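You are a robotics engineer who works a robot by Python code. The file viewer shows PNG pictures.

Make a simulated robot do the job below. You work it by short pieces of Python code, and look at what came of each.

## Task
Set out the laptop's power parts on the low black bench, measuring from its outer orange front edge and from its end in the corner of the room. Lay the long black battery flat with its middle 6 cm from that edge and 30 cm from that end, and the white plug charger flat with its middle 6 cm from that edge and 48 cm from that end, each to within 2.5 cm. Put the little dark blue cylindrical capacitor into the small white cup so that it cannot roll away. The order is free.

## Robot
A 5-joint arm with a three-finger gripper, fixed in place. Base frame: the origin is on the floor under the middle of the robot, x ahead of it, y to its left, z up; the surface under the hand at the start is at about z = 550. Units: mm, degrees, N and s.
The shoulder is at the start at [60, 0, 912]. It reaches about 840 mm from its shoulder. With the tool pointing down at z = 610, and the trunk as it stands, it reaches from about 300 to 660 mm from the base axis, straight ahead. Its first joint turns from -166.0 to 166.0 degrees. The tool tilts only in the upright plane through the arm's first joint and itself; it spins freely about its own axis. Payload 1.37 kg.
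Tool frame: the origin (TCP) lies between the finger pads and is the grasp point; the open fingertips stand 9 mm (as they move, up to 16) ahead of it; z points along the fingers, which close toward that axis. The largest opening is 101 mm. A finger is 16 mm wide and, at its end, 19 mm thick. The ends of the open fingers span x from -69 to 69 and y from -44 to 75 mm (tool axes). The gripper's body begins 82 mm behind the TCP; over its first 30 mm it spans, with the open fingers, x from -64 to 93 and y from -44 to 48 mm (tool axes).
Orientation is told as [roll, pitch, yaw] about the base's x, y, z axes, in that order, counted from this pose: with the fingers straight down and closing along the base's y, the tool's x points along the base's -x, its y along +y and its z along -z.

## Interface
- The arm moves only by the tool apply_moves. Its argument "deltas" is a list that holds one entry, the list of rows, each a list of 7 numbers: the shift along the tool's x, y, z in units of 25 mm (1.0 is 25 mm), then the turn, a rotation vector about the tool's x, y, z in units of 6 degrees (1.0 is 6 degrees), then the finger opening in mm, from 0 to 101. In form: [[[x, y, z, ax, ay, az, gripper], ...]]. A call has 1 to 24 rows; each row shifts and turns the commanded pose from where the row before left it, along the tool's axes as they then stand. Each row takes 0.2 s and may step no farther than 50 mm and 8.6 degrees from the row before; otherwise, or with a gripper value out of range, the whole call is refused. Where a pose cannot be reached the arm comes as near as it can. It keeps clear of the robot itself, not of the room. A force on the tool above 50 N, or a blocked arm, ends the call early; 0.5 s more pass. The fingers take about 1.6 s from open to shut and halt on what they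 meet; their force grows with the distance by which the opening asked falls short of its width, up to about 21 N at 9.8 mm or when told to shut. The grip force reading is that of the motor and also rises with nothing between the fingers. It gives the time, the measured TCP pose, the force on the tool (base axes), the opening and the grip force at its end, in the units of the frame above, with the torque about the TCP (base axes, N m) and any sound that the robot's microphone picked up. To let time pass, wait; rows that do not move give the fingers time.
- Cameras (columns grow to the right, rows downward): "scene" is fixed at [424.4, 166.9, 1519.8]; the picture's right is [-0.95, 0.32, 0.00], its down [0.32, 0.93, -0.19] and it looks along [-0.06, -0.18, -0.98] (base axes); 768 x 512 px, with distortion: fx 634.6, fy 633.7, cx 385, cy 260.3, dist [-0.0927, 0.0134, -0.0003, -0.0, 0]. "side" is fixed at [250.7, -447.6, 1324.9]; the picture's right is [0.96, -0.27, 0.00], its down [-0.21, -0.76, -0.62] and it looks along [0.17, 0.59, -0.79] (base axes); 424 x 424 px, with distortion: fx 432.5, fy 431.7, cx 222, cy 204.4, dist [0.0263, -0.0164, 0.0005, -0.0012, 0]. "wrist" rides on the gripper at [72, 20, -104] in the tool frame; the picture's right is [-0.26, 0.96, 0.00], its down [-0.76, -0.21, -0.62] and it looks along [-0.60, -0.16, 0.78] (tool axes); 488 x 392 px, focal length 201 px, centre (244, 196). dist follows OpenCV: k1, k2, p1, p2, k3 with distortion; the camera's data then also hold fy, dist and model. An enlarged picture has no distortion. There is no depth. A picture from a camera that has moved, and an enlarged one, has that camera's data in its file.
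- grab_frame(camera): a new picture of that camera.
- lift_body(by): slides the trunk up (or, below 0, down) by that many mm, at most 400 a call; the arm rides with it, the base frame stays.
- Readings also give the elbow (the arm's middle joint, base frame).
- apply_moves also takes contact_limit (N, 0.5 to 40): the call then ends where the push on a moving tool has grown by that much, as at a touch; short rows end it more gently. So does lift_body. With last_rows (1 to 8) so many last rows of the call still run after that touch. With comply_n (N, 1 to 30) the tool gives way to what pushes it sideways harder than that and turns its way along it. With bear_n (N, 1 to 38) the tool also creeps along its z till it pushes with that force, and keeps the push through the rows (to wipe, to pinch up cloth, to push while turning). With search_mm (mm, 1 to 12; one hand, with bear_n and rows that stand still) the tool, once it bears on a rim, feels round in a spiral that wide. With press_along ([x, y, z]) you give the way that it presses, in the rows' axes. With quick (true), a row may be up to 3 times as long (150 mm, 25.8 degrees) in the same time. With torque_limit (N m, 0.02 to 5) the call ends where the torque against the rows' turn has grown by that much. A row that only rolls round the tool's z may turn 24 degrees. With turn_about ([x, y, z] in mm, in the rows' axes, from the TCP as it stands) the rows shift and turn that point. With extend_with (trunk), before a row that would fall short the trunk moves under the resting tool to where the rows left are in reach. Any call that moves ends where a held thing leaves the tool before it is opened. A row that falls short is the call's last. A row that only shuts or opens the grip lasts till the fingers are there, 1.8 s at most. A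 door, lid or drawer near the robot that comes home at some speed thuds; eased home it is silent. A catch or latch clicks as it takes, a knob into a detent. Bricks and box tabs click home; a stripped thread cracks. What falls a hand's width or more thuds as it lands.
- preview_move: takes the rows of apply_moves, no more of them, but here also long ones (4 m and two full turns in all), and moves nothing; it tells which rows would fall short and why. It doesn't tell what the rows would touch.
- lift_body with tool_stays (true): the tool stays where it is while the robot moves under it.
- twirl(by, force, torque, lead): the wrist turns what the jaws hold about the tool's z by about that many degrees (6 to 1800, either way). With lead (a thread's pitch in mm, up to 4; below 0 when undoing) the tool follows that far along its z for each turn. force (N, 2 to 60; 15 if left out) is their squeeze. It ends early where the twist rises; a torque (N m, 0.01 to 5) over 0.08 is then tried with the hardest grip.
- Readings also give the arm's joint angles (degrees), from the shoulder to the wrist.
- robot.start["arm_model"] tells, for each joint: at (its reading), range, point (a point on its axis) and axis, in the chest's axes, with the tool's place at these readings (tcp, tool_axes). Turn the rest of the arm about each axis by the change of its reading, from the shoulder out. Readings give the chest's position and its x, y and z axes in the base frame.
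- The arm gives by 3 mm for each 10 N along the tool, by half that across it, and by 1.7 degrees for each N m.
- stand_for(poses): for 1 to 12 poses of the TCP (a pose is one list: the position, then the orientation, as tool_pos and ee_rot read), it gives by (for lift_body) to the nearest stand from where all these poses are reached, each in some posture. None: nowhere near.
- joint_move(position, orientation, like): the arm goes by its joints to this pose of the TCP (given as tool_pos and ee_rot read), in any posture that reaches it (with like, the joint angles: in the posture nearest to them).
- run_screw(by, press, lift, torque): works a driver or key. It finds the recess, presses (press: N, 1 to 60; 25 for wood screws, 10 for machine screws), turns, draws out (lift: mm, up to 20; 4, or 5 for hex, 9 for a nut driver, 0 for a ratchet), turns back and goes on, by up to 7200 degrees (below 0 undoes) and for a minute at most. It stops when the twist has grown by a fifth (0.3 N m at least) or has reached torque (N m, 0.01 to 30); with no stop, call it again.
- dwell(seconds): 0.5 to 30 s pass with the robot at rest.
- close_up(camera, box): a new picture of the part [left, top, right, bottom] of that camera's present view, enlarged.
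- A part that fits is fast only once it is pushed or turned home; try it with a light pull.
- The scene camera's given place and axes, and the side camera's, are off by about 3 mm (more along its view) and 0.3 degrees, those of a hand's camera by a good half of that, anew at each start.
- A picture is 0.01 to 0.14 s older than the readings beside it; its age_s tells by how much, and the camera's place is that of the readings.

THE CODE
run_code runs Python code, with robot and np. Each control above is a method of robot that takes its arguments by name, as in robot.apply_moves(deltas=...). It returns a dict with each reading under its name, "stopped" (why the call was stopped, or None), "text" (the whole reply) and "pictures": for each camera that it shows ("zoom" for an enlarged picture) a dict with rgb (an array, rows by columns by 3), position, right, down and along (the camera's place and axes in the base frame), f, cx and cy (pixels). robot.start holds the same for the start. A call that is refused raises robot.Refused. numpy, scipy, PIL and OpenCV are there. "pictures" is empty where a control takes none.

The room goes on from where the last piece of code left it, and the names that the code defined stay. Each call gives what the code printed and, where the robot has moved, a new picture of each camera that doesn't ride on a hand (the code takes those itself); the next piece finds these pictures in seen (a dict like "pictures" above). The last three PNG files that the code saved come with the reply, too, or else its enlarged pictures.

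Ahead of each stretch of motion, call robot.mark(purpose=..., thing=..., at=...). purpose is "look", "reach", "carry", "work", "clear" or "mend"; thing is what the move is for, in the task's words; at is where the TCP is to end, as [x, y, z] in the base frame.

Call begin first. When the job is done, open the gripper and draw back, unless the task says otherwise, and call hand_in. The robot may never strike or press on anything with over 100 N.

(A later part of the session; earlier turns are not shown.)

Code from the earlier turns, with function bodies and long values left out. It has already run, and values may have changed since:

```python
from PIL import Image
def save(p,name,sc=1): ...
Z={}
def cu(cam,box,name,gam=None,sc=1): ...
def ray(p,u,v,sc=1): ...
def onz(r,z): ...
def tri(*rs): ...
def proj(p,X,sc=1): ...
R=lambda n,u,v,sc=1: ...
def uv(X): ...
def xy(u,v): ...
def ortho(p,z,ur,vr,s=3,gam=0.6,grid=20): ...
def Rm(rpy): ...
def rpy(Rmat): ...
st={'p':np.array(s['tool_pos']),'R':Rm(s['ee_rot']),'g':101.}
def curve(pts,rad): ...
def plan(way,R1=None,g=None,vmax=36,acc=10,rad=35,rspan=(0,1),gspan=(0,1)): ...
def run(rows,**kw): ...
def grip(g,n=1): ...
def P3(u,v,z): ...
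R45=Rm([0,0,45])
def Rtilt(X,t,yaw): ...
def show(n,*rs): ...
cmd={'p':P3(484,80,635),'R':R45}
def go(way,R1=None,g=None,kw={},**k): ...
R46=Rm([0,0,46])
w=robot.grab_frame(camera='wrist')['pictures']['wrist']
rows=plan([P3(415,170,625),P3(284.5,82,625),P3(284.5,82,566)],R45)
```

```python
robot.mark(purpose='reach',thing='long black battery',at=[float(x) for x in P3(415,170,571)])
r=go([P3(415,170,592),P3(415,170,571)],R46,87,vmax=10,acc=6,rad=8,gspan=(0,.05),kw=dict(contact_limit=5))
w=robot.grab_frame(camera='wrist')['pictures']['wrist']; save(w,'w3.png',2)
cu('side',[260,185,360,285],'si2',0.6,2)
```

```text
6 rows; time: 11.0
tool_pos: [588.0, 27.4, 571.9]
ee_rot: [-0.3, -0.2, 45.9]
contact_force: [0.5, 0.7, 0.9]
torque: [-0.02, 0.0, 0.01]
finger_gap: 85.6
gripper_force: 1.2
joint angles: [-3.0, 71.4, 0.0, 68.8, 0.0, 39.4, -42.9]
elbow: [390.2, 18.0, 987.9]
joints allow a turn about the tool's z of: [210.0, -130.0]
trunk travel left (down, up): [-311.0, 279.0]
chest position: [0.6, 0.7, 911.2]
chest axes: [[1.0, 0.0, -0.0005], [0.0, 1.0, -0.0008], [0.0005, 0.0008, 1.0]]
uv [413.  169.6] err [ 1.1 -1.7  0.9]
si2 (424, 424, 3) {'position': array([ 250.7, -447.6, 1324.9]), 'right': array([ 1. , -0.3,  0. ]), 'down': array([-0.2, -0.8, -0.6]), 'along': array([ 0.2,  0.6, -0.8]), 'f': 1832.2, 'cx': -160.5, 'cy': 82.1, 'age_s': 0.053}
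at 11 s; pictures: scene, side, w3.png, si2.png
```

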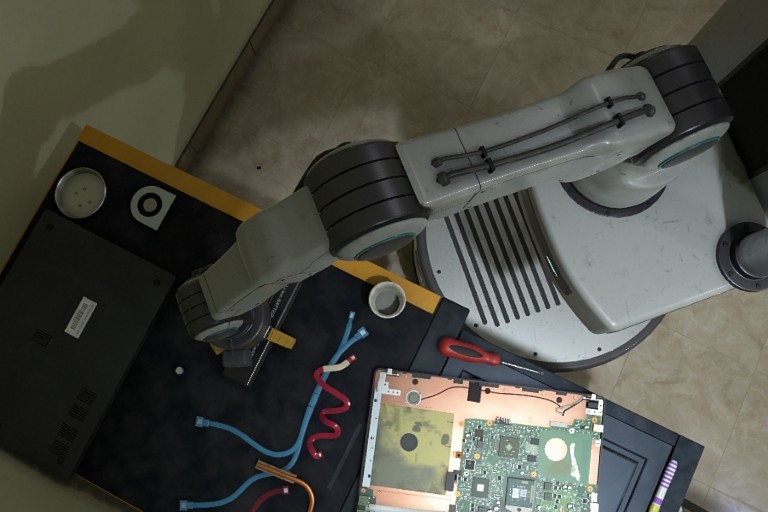

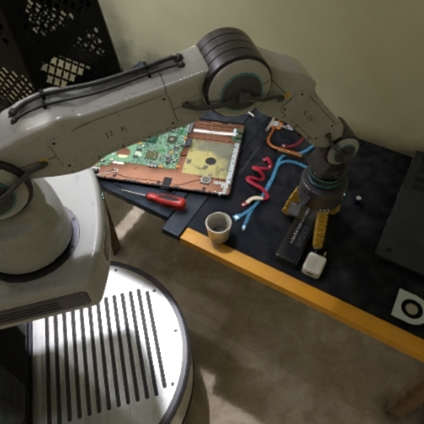

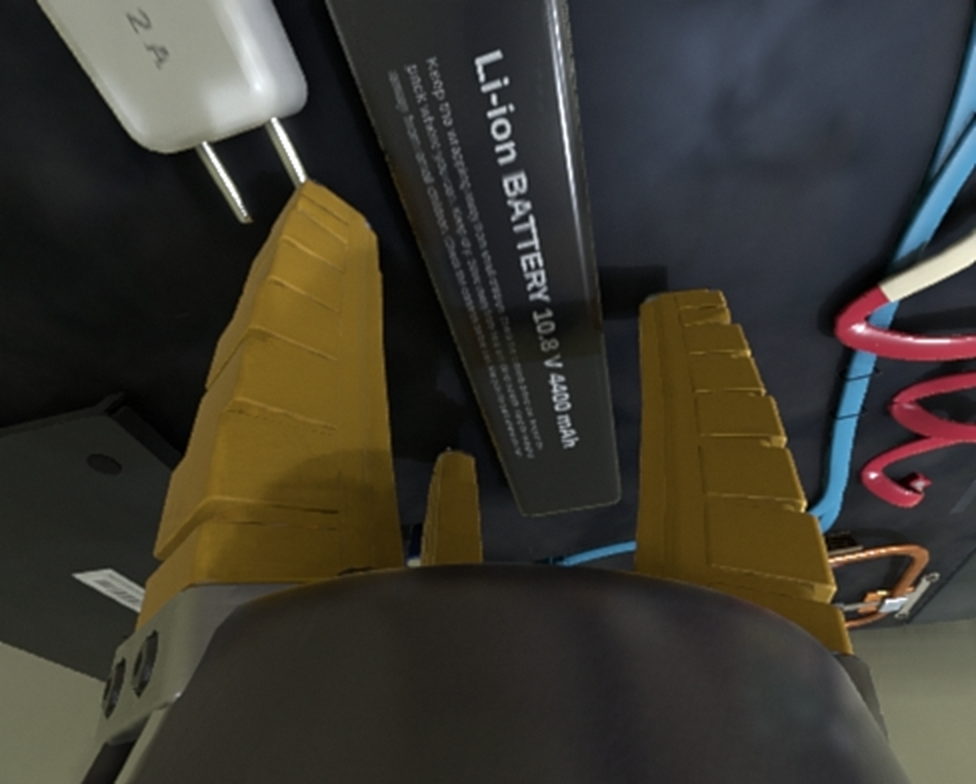

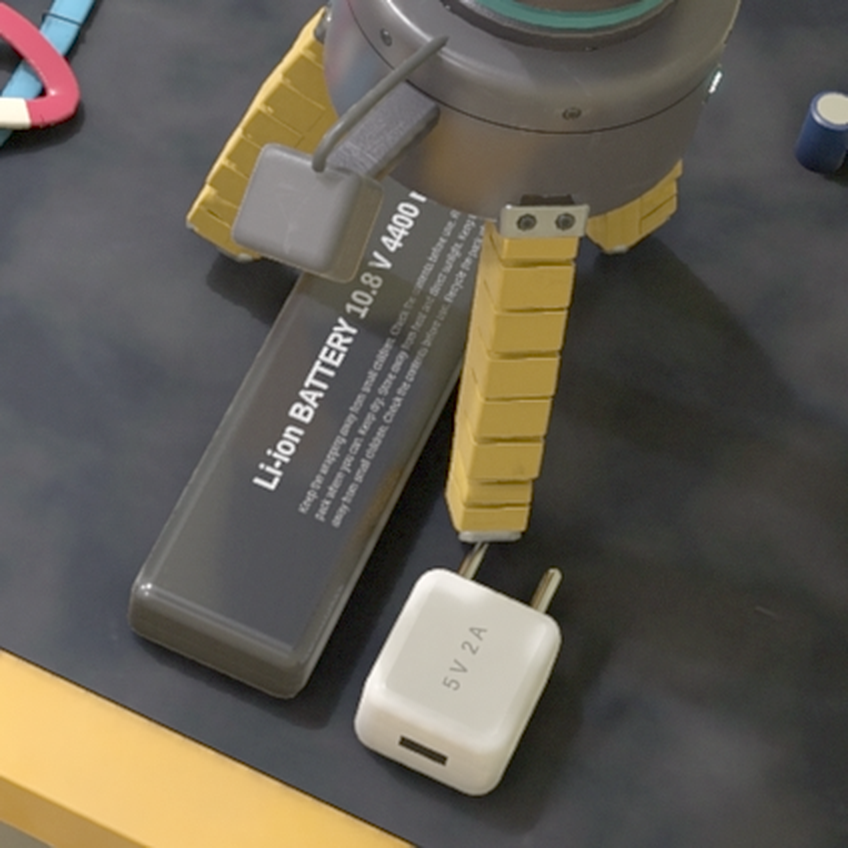

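```python
r=run([[0,1/25,3/25,0,0,0,78.],[0,0,0,0,0,0,0.],[0,0,0,0,0,0,0.]])
cmd['p']=cmd['p']+cmd['R']@np.array([0,1,3.])
print(uv(st['p']))
w=robot.grab_frame(camera='wrist')['pictures']['wrist']; save(w,'w3.png',2); wg=w
cu('side',[260,185,360,285],'si2',0.6,2)
Image.fromarray(np.hstack([ortho(p,573,(330,480),(20,280),4) for p in (w,Z['si2'])])).save('o2.png')
```

```text
3 rows; time: 12.4
tool_pos: [587.6, 27.3, 568.1]
ee_rot: [-0.1, -0.2, 46.0]
contact_force: [0.0, -0.5, 1.8]
mean force: [-0.47, -0.5, 1.76]
torque: [-0.02, -0.03, -0.1]
finger_gap: 61.9
gripper_force: 20.3
joint angles: [-3.0, 71.9, 0.0, 68.6, 0.0, 39.3, -43.1]
elbow: [389.2, 18.2, 985.2]
joints allow a turn about the tool's z of: [210.0, -130.0]
trunk travel left (down, up): [-311.0, 279.0]
chest position: [0.6, 0.7, 911.2]
chest axes: [[1.0, -0.0001, -0.0004], [0.0001, 1.0, -0.0007], [0.0004, 0.0007, 1.0]]
[413.2 169.2]
si2 (424, 424, 3) {'position': array([ 250.7, -447.6, 1324.9]), 'right': array([ 1. , -0.3,  0. ]), 'down': array([-0.2, -0.8, -0.6]), 'along': array([ 0.2,  0.6, -0.8]), 'f': 1832.2, 'cx': -160.5, 'cy': 82.1, 'age_s': 0.067}
at 12 s; pictures: scene, side, w3.png, si2.png, o2.png
```

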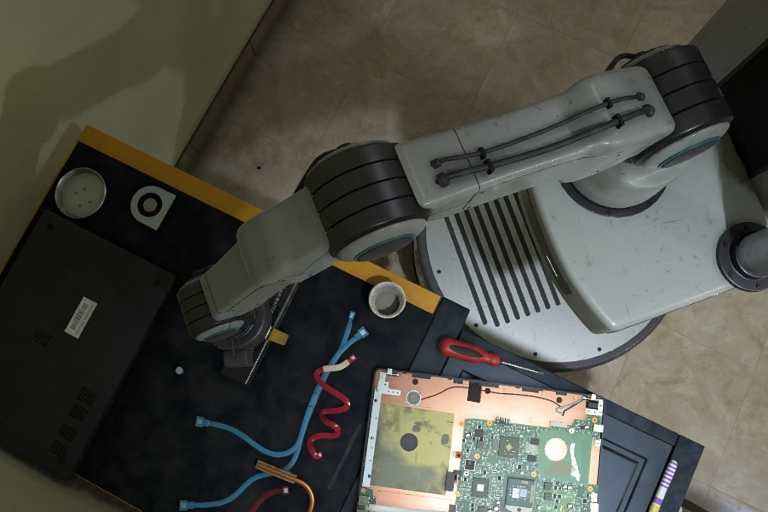

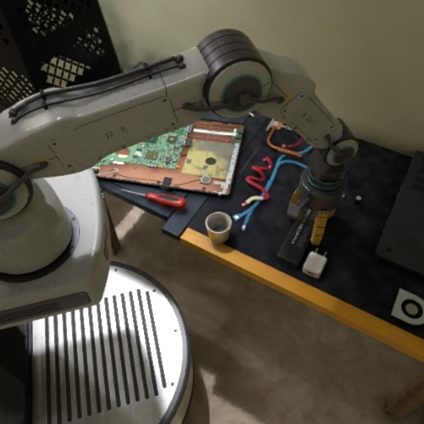

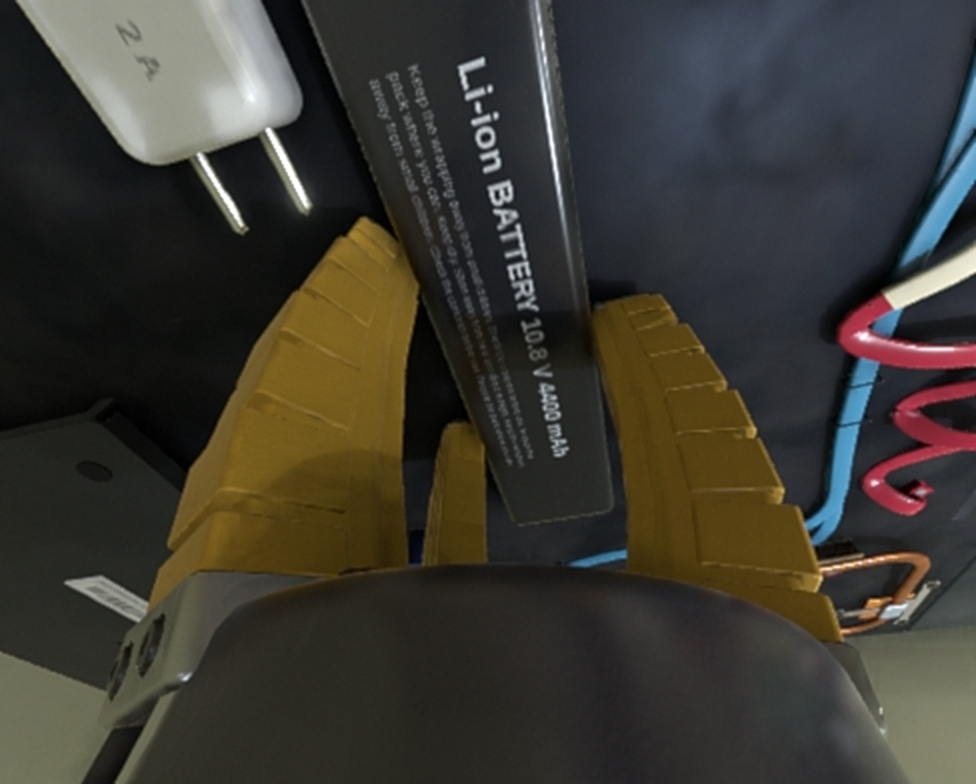

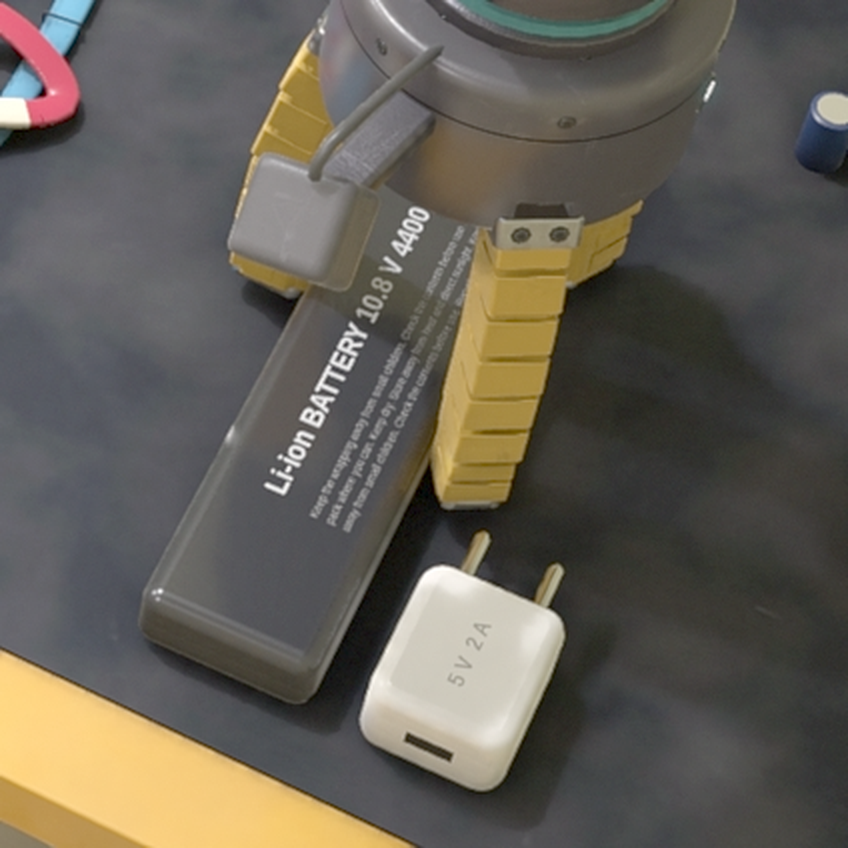

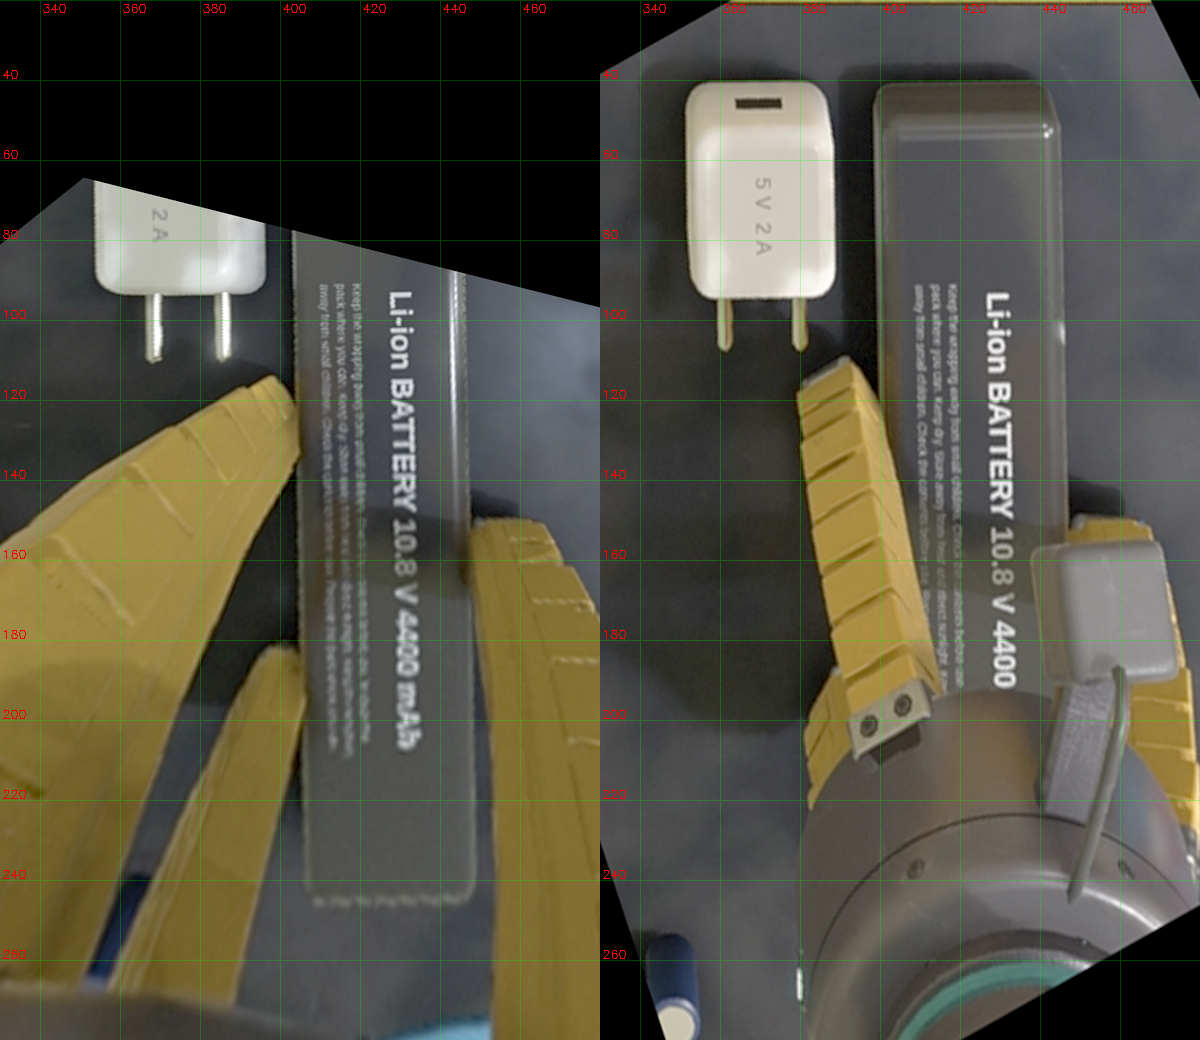

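```python
robot.mark(purpose='carry',thing='long black battery',at=[float(x) for x in P3(286,81,568)])
r=go([P3(416,170,590),P3(414,166,612)],R46,0,vmax=16,acc=7,rad=10)
w=robot.grab_frame(camera='wrist')['pictures']['wrist']; save(w,'w3.png',2)
cu('side',[260,175,370,285],'si2',0.6,2)
```

```text
6 rows; time: 14.0
tool_pos: [584.7, 23.8, 611.7]
ee_rot: [-0.2, 0.0, 46.3]
contact_force: [0.2, 1.1, -3.7]
torque: [0.01, -0.06, 0.04]
finger_gap: 61.9
gripper_force: 20.1
joint angles: [-2.6, 65.4, 0.0, 73.1, 0.0, 41.4, -43.7]
elbow: [380.5, 15.7, 1019.2]
joints allow a turn about the tool's z of: [210.0, -120.0]
trunk travel left (down, up): [-311.0, 279.0]
chest position: [0.8, 0.7, 911.2]
chest axes: [[1.0, 0.0, -0.0007], [0.0, 1.0, -0.0008], [0.0007, 0.0008, 1.0]]
uv [412.8 164.7] err [-0.1 -1.8 -0.3]
si2 (424, 424, 3) {'position': array([ 250.7, -447.6, 1324.9]), 'right': array([ 1. , -0.3,  0. ]), 'down': array([-0.2, -0.8, -0.6]), 'along': array([ 0.2,  0.6, -0.8]), 'f': 1665.2, 'cx': -145.7, 'cy': 113.3, 'age_s': 0.06}
at 14 s; pictures: scene, side, w3.png, si2.png
```

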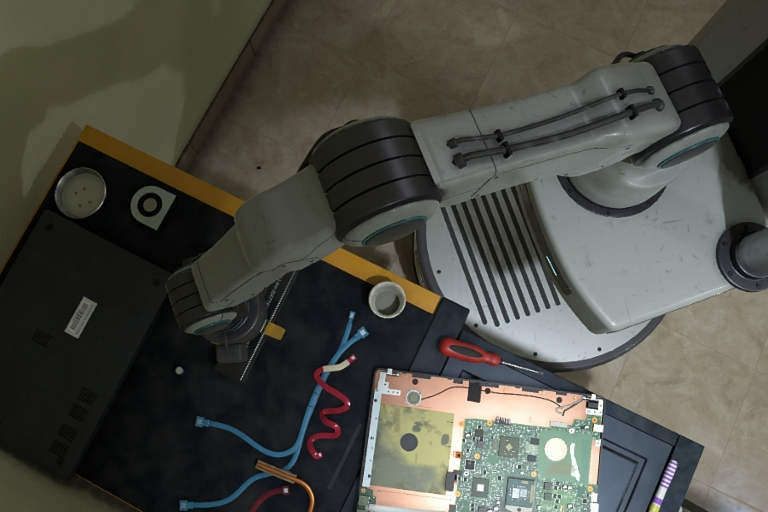

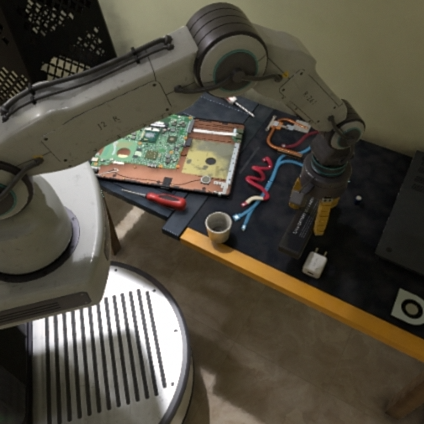

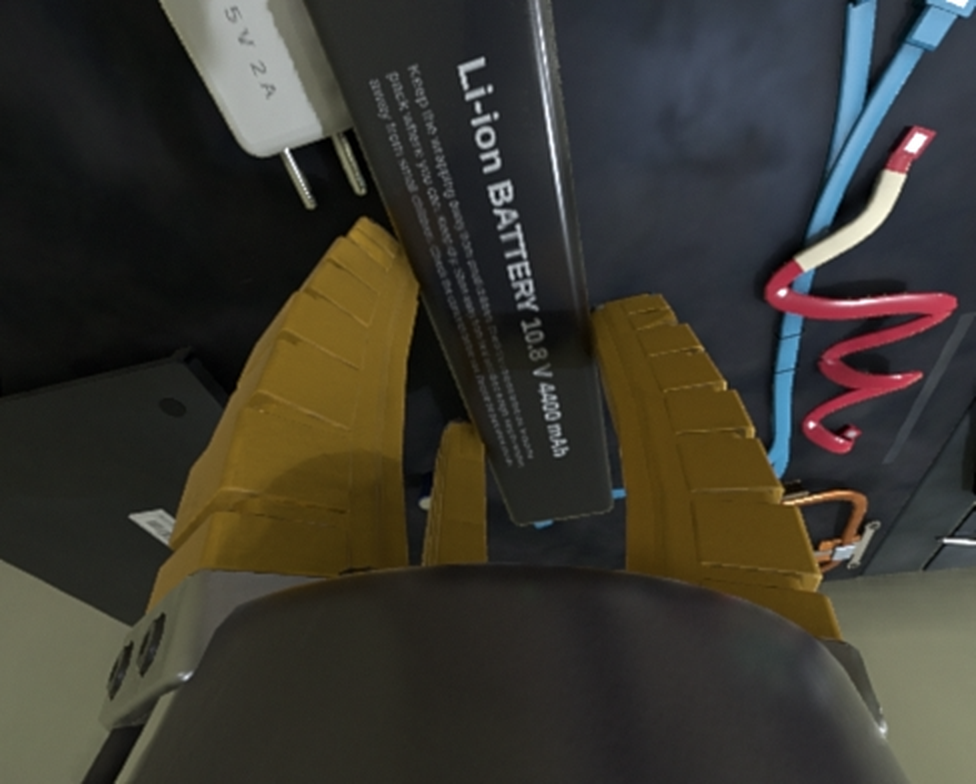

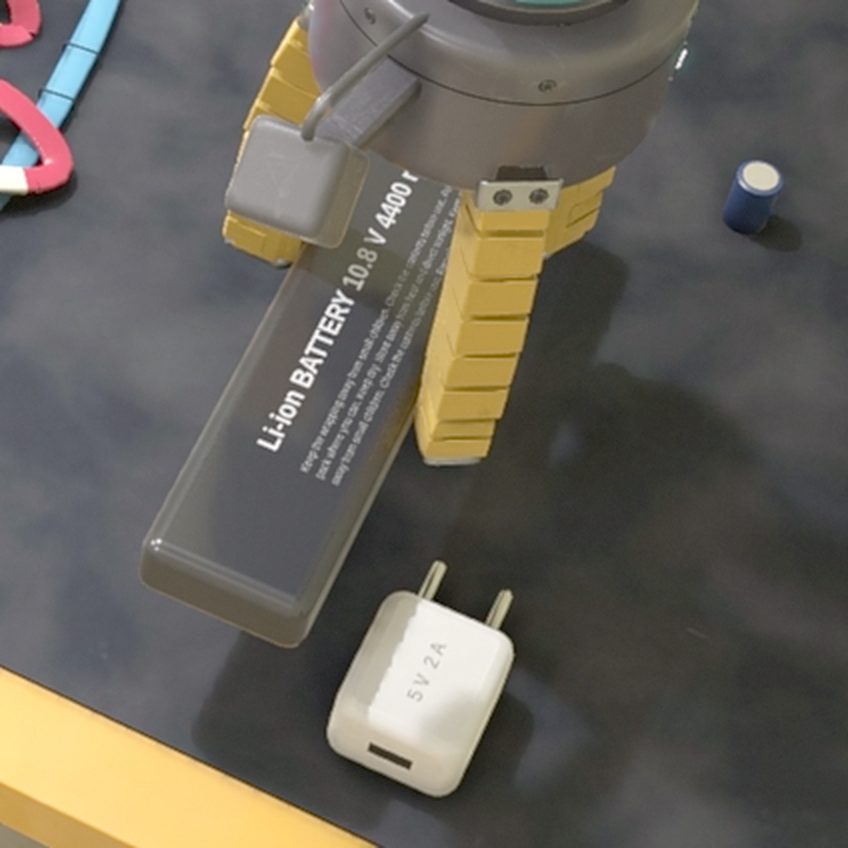

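```python
print('cover corner',uv(onz(R('sc_corner',495,455),560)))
r=go([P3(286.5,81.5,616),P3(286.5,81.5,578)],R45,0,vmax=28,acc=8,rad=25)
if r['stopped'] is None:
    r=go([P3(286.5,81.5,565.5)],R45,0,vmax=3,acc=4,kw=dict(contact_limit=4))
w=robot.grab_frame(camera='wrist')['pictures']['wrist']; save(w,'w3.png',2)
cu('side',[285,205,405,325],'si2',0.6,2)
Image.fromarray(np.hstack([ortho(p,572,(240,400),(-60,180),4) for p in (w,Z['si2'])])).save('o2.png')
```

```text
cover corner [269.5 156.1]
10 rows; time: 16.5
tool_pos: [615.6, -126.4, 577.7]
ee_rot: [-0.4, -0.1, 44.9]
contact_force: [-0.3, 0.7, -2.3]
torque: [0.0, -0.09, -0.01]
finger_gap: 61.9
gripper_force: 19.9
joint angles: [12.8, 78.2, 0.0, 49.5, 0.0, 52.0, -57.7]
elbow: [391.1, -73.8, 946.6]
joints allow a turn about the tool's z of: [230.0, -110.0]
trunk travel left (down, up): [-311.0, 279.0]
chest position: [0.9, 0.3, 911.2]
chest axes: [[1.0, 0.0, -0.0007], [0.0, 1.0, -0.0003], [0.0007, 0.0003, 1.0]]
uv [284.6  80.5] err [ 0.7 -2.  -0.3]
5 rows; time: 18.3
tool_pos: [616.4, -124.8, 568.4]
ee_rot: [-0.2, -0.2, 44.9]
contact_force: [0.4, -0.5, -1.1]
torque: [0.02, 0.02, 0.03]
finger_gap: 61.9
gripper_force: 19.8
joint angles: [12.7, 80.1, 0.0, 47.4, 0.0, 52.3, -57.6]
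elbow: [389.4, -75.9, 935.1]
joints allow a turn about the tool's z of: [230.0, -110.0]
trunk travel left (down, up): [-312.0, 278.0]
chest position: [0.8, 0.3, 911.1]
chest axes: [[1.0, 0.0, -0.0006], [0.0, 1.0, -0.0003], [0.0006, 0.0003, 1.0]]
stopped in row 5: the force on the tool changed by as much as was asked; the commanded pose now lies on the row's line, as far along as the tool got
uv [285.2  82.2] err [ 1.5 -0.4  2.9]
si2 (424, 424, 3) {'position': array([ 250.7, -447.6, 1324.9]), 'right': array([ 1. , -0.3,  0. ]), 'down': array([-0.2, -0.8, -0.6]), 'along': array([ 0.2,  0.6, -0.8]), 'f': 1529.2, 'cx': -222.0, 'cy': -2.2, 'age_s': 0.037}
at 18 s; pictures: scene, side, w3.png, si2.png, o2.png
```

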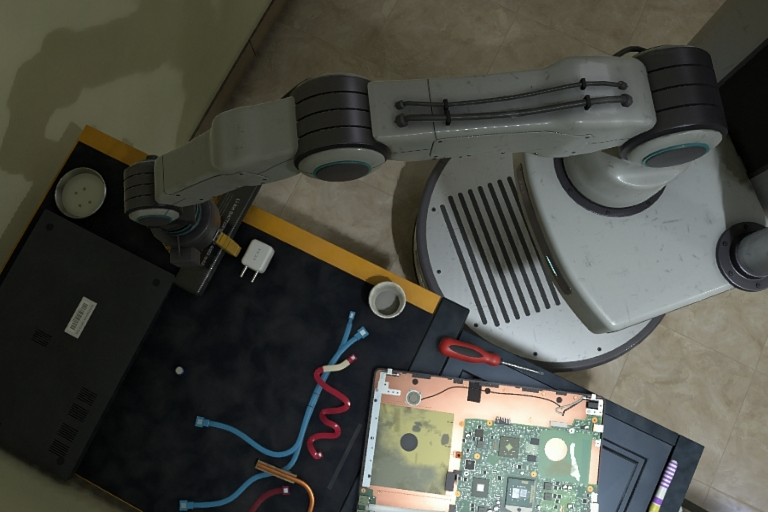

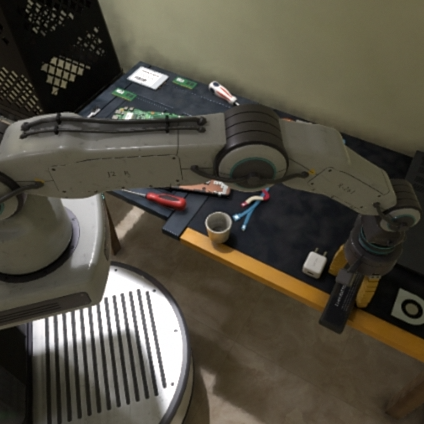

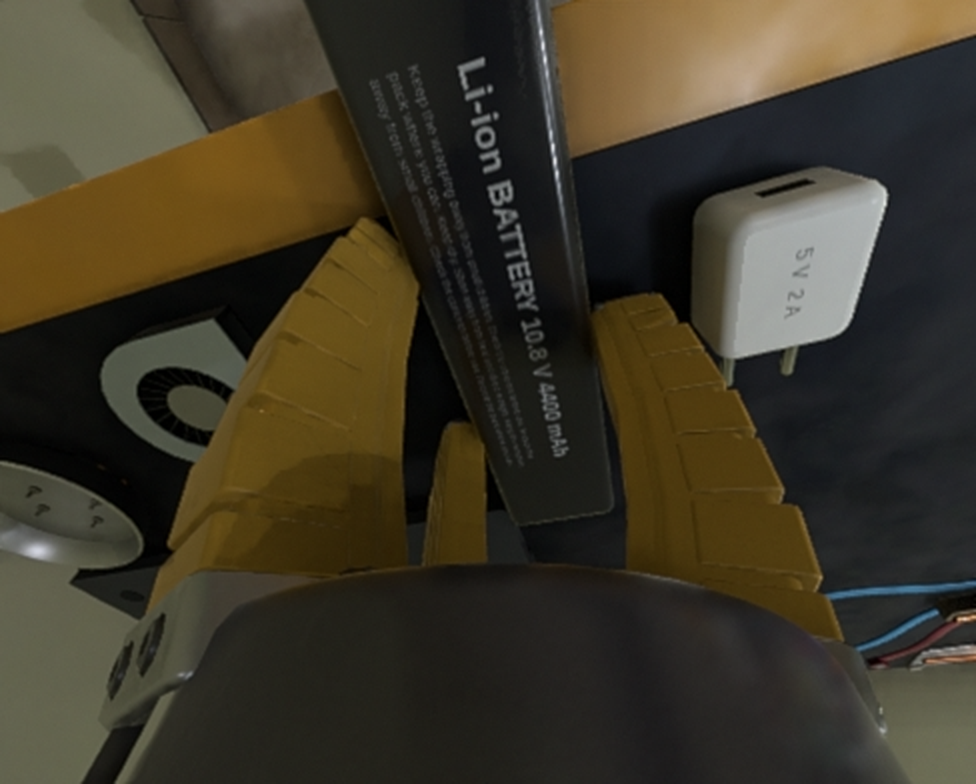

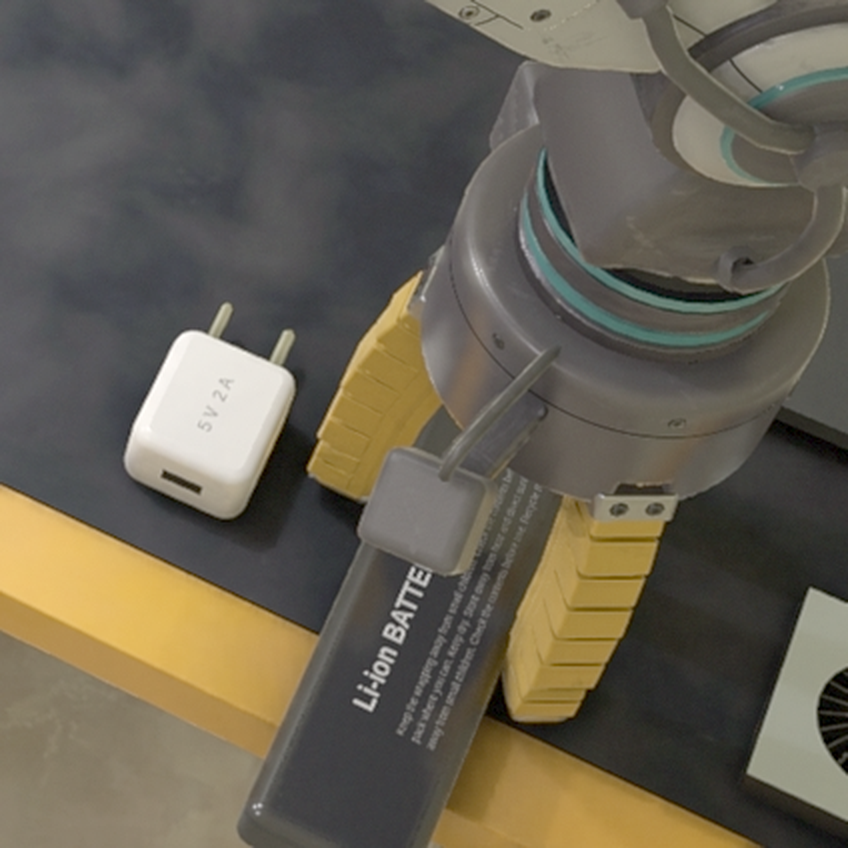

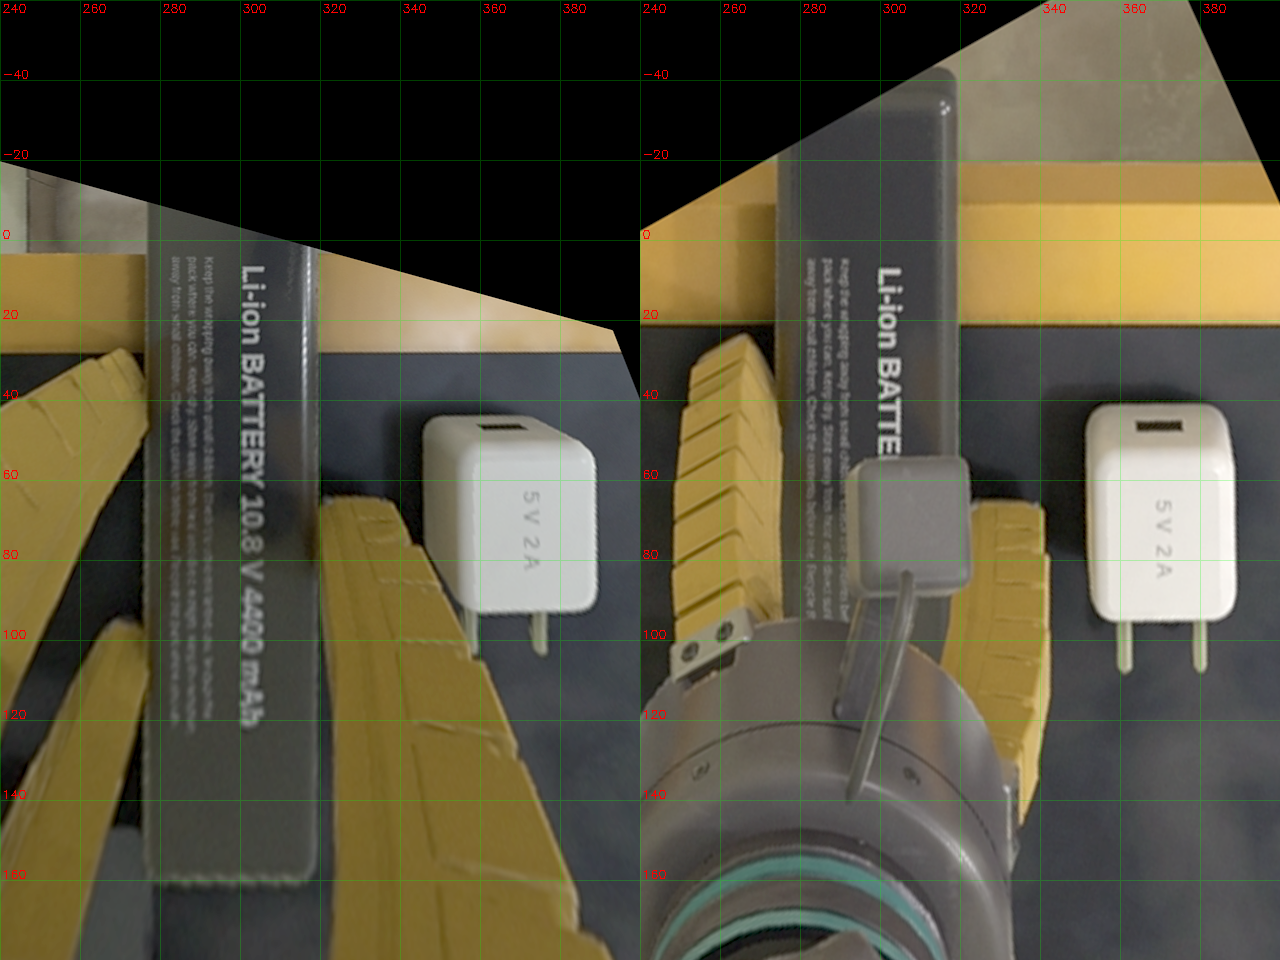

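```python
robot.mark(purpose='clear',thing='long black battery',at=[float(x) for x in P3(285,82,606)])
r=grip(72)
cmd['p']=P3(286.5,81.5,568.4);cmd['R']=R45
robot.mark(purpose='reach',thing='white plug charger',at=[float(x) for x in P3(365,69.5,574)])
r=go([P3(285,81.5,616),P3(365,69.5,616),P3(365,69.5,602)],R45,72,vmax=24,acc=8,rad=18)
w=robot.grab_frame(camera='wrist')['pictures']['wrist']; save(w,'w3.png',2)
cu('side',[285,205,415,335],'si2',0.6,2)
Image.fromarray(np.hstack([ortho(p,575,(240,420),(-60,180),4) for p in (w,Z['si2'])])).save('o2.png')
```

```text
1 rows; time: 19.2
tool_pos: [615.7, -124.5, 568.0]
ee_rot: [-0.2, -0.2, 44.9]
contact_force: [-0.5, -0.9, 0.8]
mean force: [-0.1, -0.43, -0.4]
torque: [0.0, 0.0, 0.02]
finger_gap: 70.5
gripper_force: 1.9
joint angles: [12.7, 79.9, 0.0, 47.8, 0.0, 52.1, -57.7]
elbow: [389.6, -75.5, 939.1]
joints allow a turn about the tool's z of: [230.0, -110.0]
trunk travel left (down, up): [-312.0, 278.0]
chest position: [0.7, 0.3, 911.2]
chest axes: [[1.0, 0.0, -0.0005], [0.0, 1.0, -0.0003], [0.0005, 0.0003, 1.0]]
9 rows; time: 21.5
tool_pos: [551.0, -77.8, 601.2]
ee_rot: [-0.2, -0.1, 44.9]
contact_force: [0.2, -0.1, 0.5]
torque: [-0.03, -0.01, 0.0]
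finger_gap: 70.5
gripper_force: 2.6
joint angles: [9.1, 63.2, 0.0, 82.2, 0.0, 34.4, -54.0]
elbow: [374.9, -47.5, 1034.5]
joints allow a turn about the tool's z of: [220.0, -110.0]
trunk travel left (down, up): [-312.0, 278.0]
chest position: [0.6, 0.4, 911.2]
chest axes: [[1.0, 0.0, -0.0004], [0.0, 1.0, -0.0005], [0.0004, 0.0005, 1.0]]
uv [364.6  69.1] err [-0.  -0.6 -0.8]
si2 (424, 424, 3) {'position': array([ 250.7, -447.6, 1324.9]), 'right': array([ 1. , -0.3,  0. ]), 'down': array([-0.2, -0.8, -0.6]), 'along': array([ 0.2,  0.6, -0.8]), 'f': 1412.0, 'cx': -204.7, 'cy': -2.0, 'age_s': 0.077}
at 21 s; pictures: scene, side, w3.png, si2.png, o2.png
```

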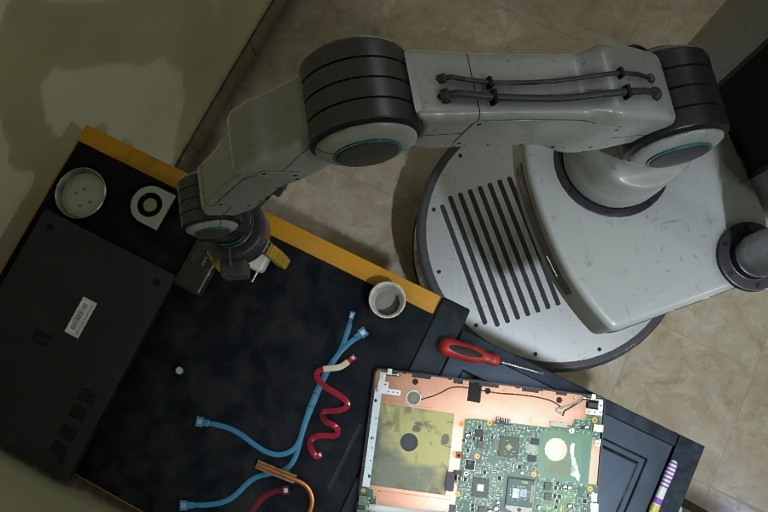

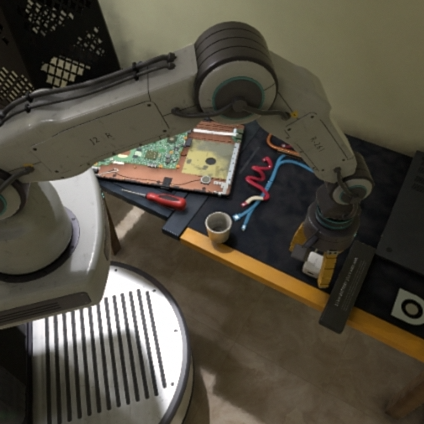

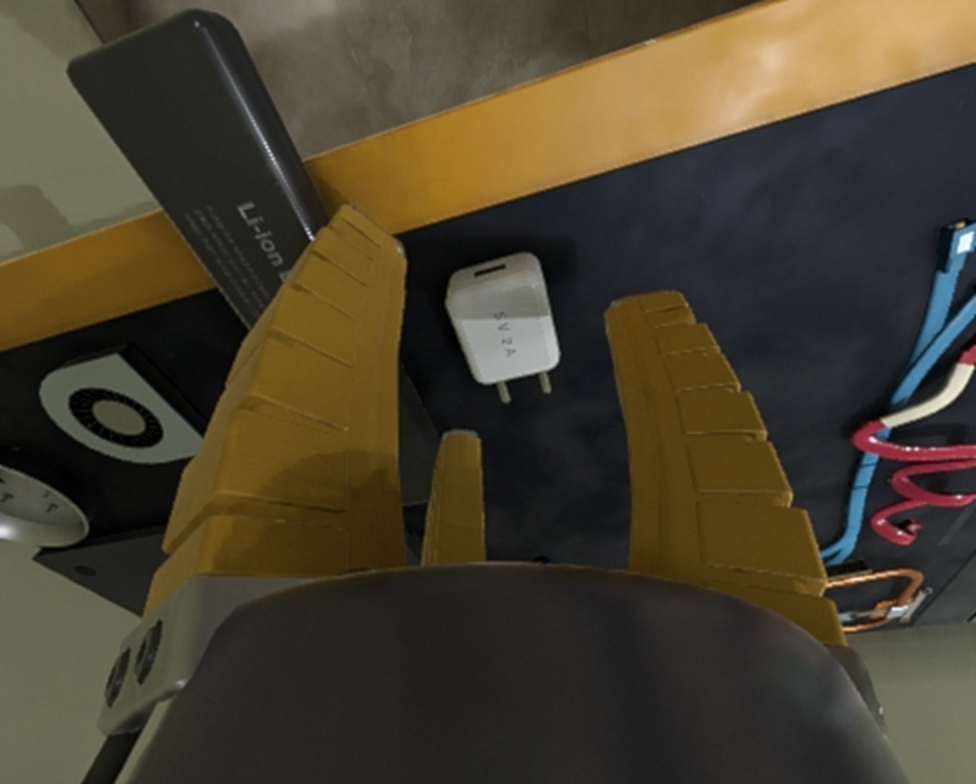

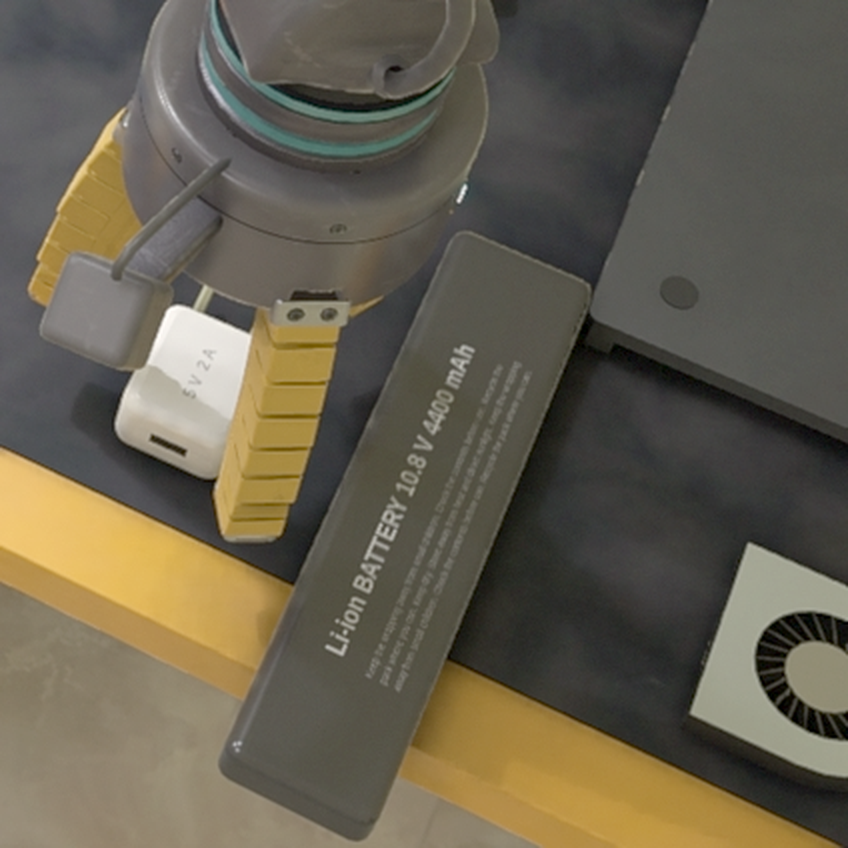

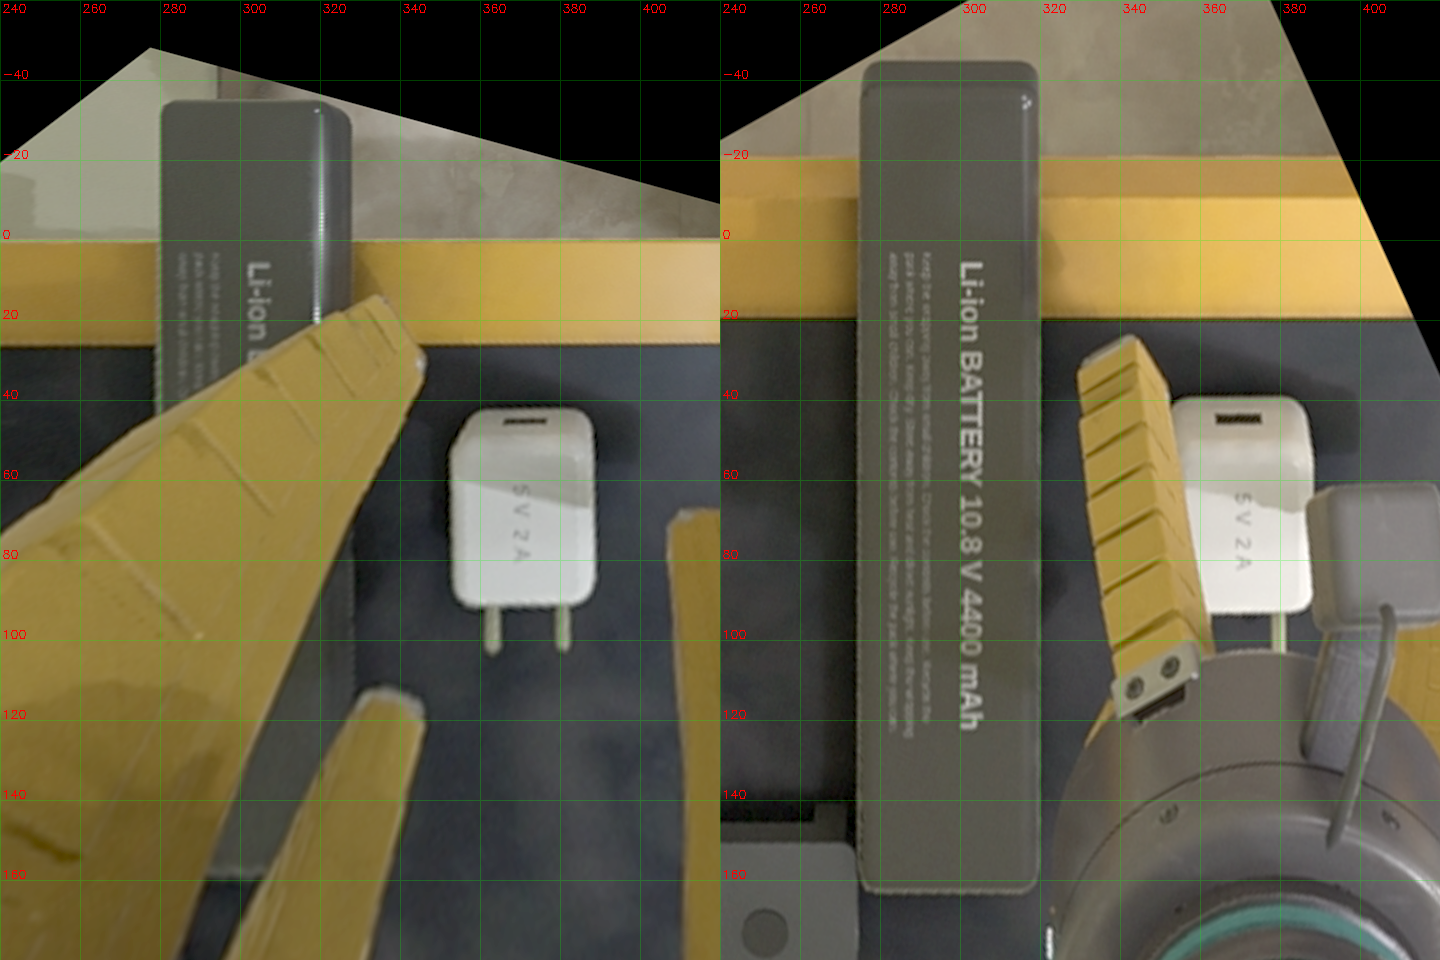

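```python
r=go([P3(366,69.7,572)],R45,68,vmax=10,acc=6,kw=dict(contact_limit=5))
w=robot.grab_frame(camera='wrist')['pictures']['wrist']; save(w,'w2.png',1)
px=proj(w,P3(378,60,579)).astype(int); val=np.asarray(w['rgb'])[px[1],px[0]]; print(val)
if r['stopped'] is None and val.min()>100:
    r=grip(0,2)
w=robot.grab_frame(camera='wrist')['pictures']['wrist']; save(w,'w3.png',2)
cu('side',[280,215,360,295],'si2',0.6,2)
```

```text
5 rows; time: 23.2
tool_pos: [549.5, -78.7, 570.7]
ee_rot: [-0.2, -0.1, 44.9]
contact_force: [0.9, -1.0, 0.0]
torque: [0.07, -0.03, -0.02]
finger_gap: 67.8
gripper_force: 2.2
joint angles: [9.1, 67.5, 0.0, 80.2, 0.0, 32.2, -54.0]
elbow: [380.1, -51.4, 1009.3]
joints allow a turn about the tool's z of: [220.0, -110.0]
trunk travel left (down, up): [-312.0, 278.0]
chest position: [0.6, 0.4, 911.2]
chest axes: [[1.0, 0.0, -0.0004], [0.0, 1.0, -0.0005], [0.0004, 0.0005, 1.0]]
uv [365.   67.4] err [-1.  -2.3 -1.3]
[104 104  94]
si2 (424, 424, 3) {'position': array([ 250.7, -447.6, 1324.9]), 'right': array([ 1. , -0.3,  0. ]), 'down': array([-0.2, -0.8, -0.6]), 'along': array([ 0.2,  0.6, -0.8]), 'f': 2289.8, 'cx': -306.2, 'cy': -55.9, 'age_s': 0.076}
at 23 s; pictures: scene, side, w2.png, w3.png, si2.png
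```

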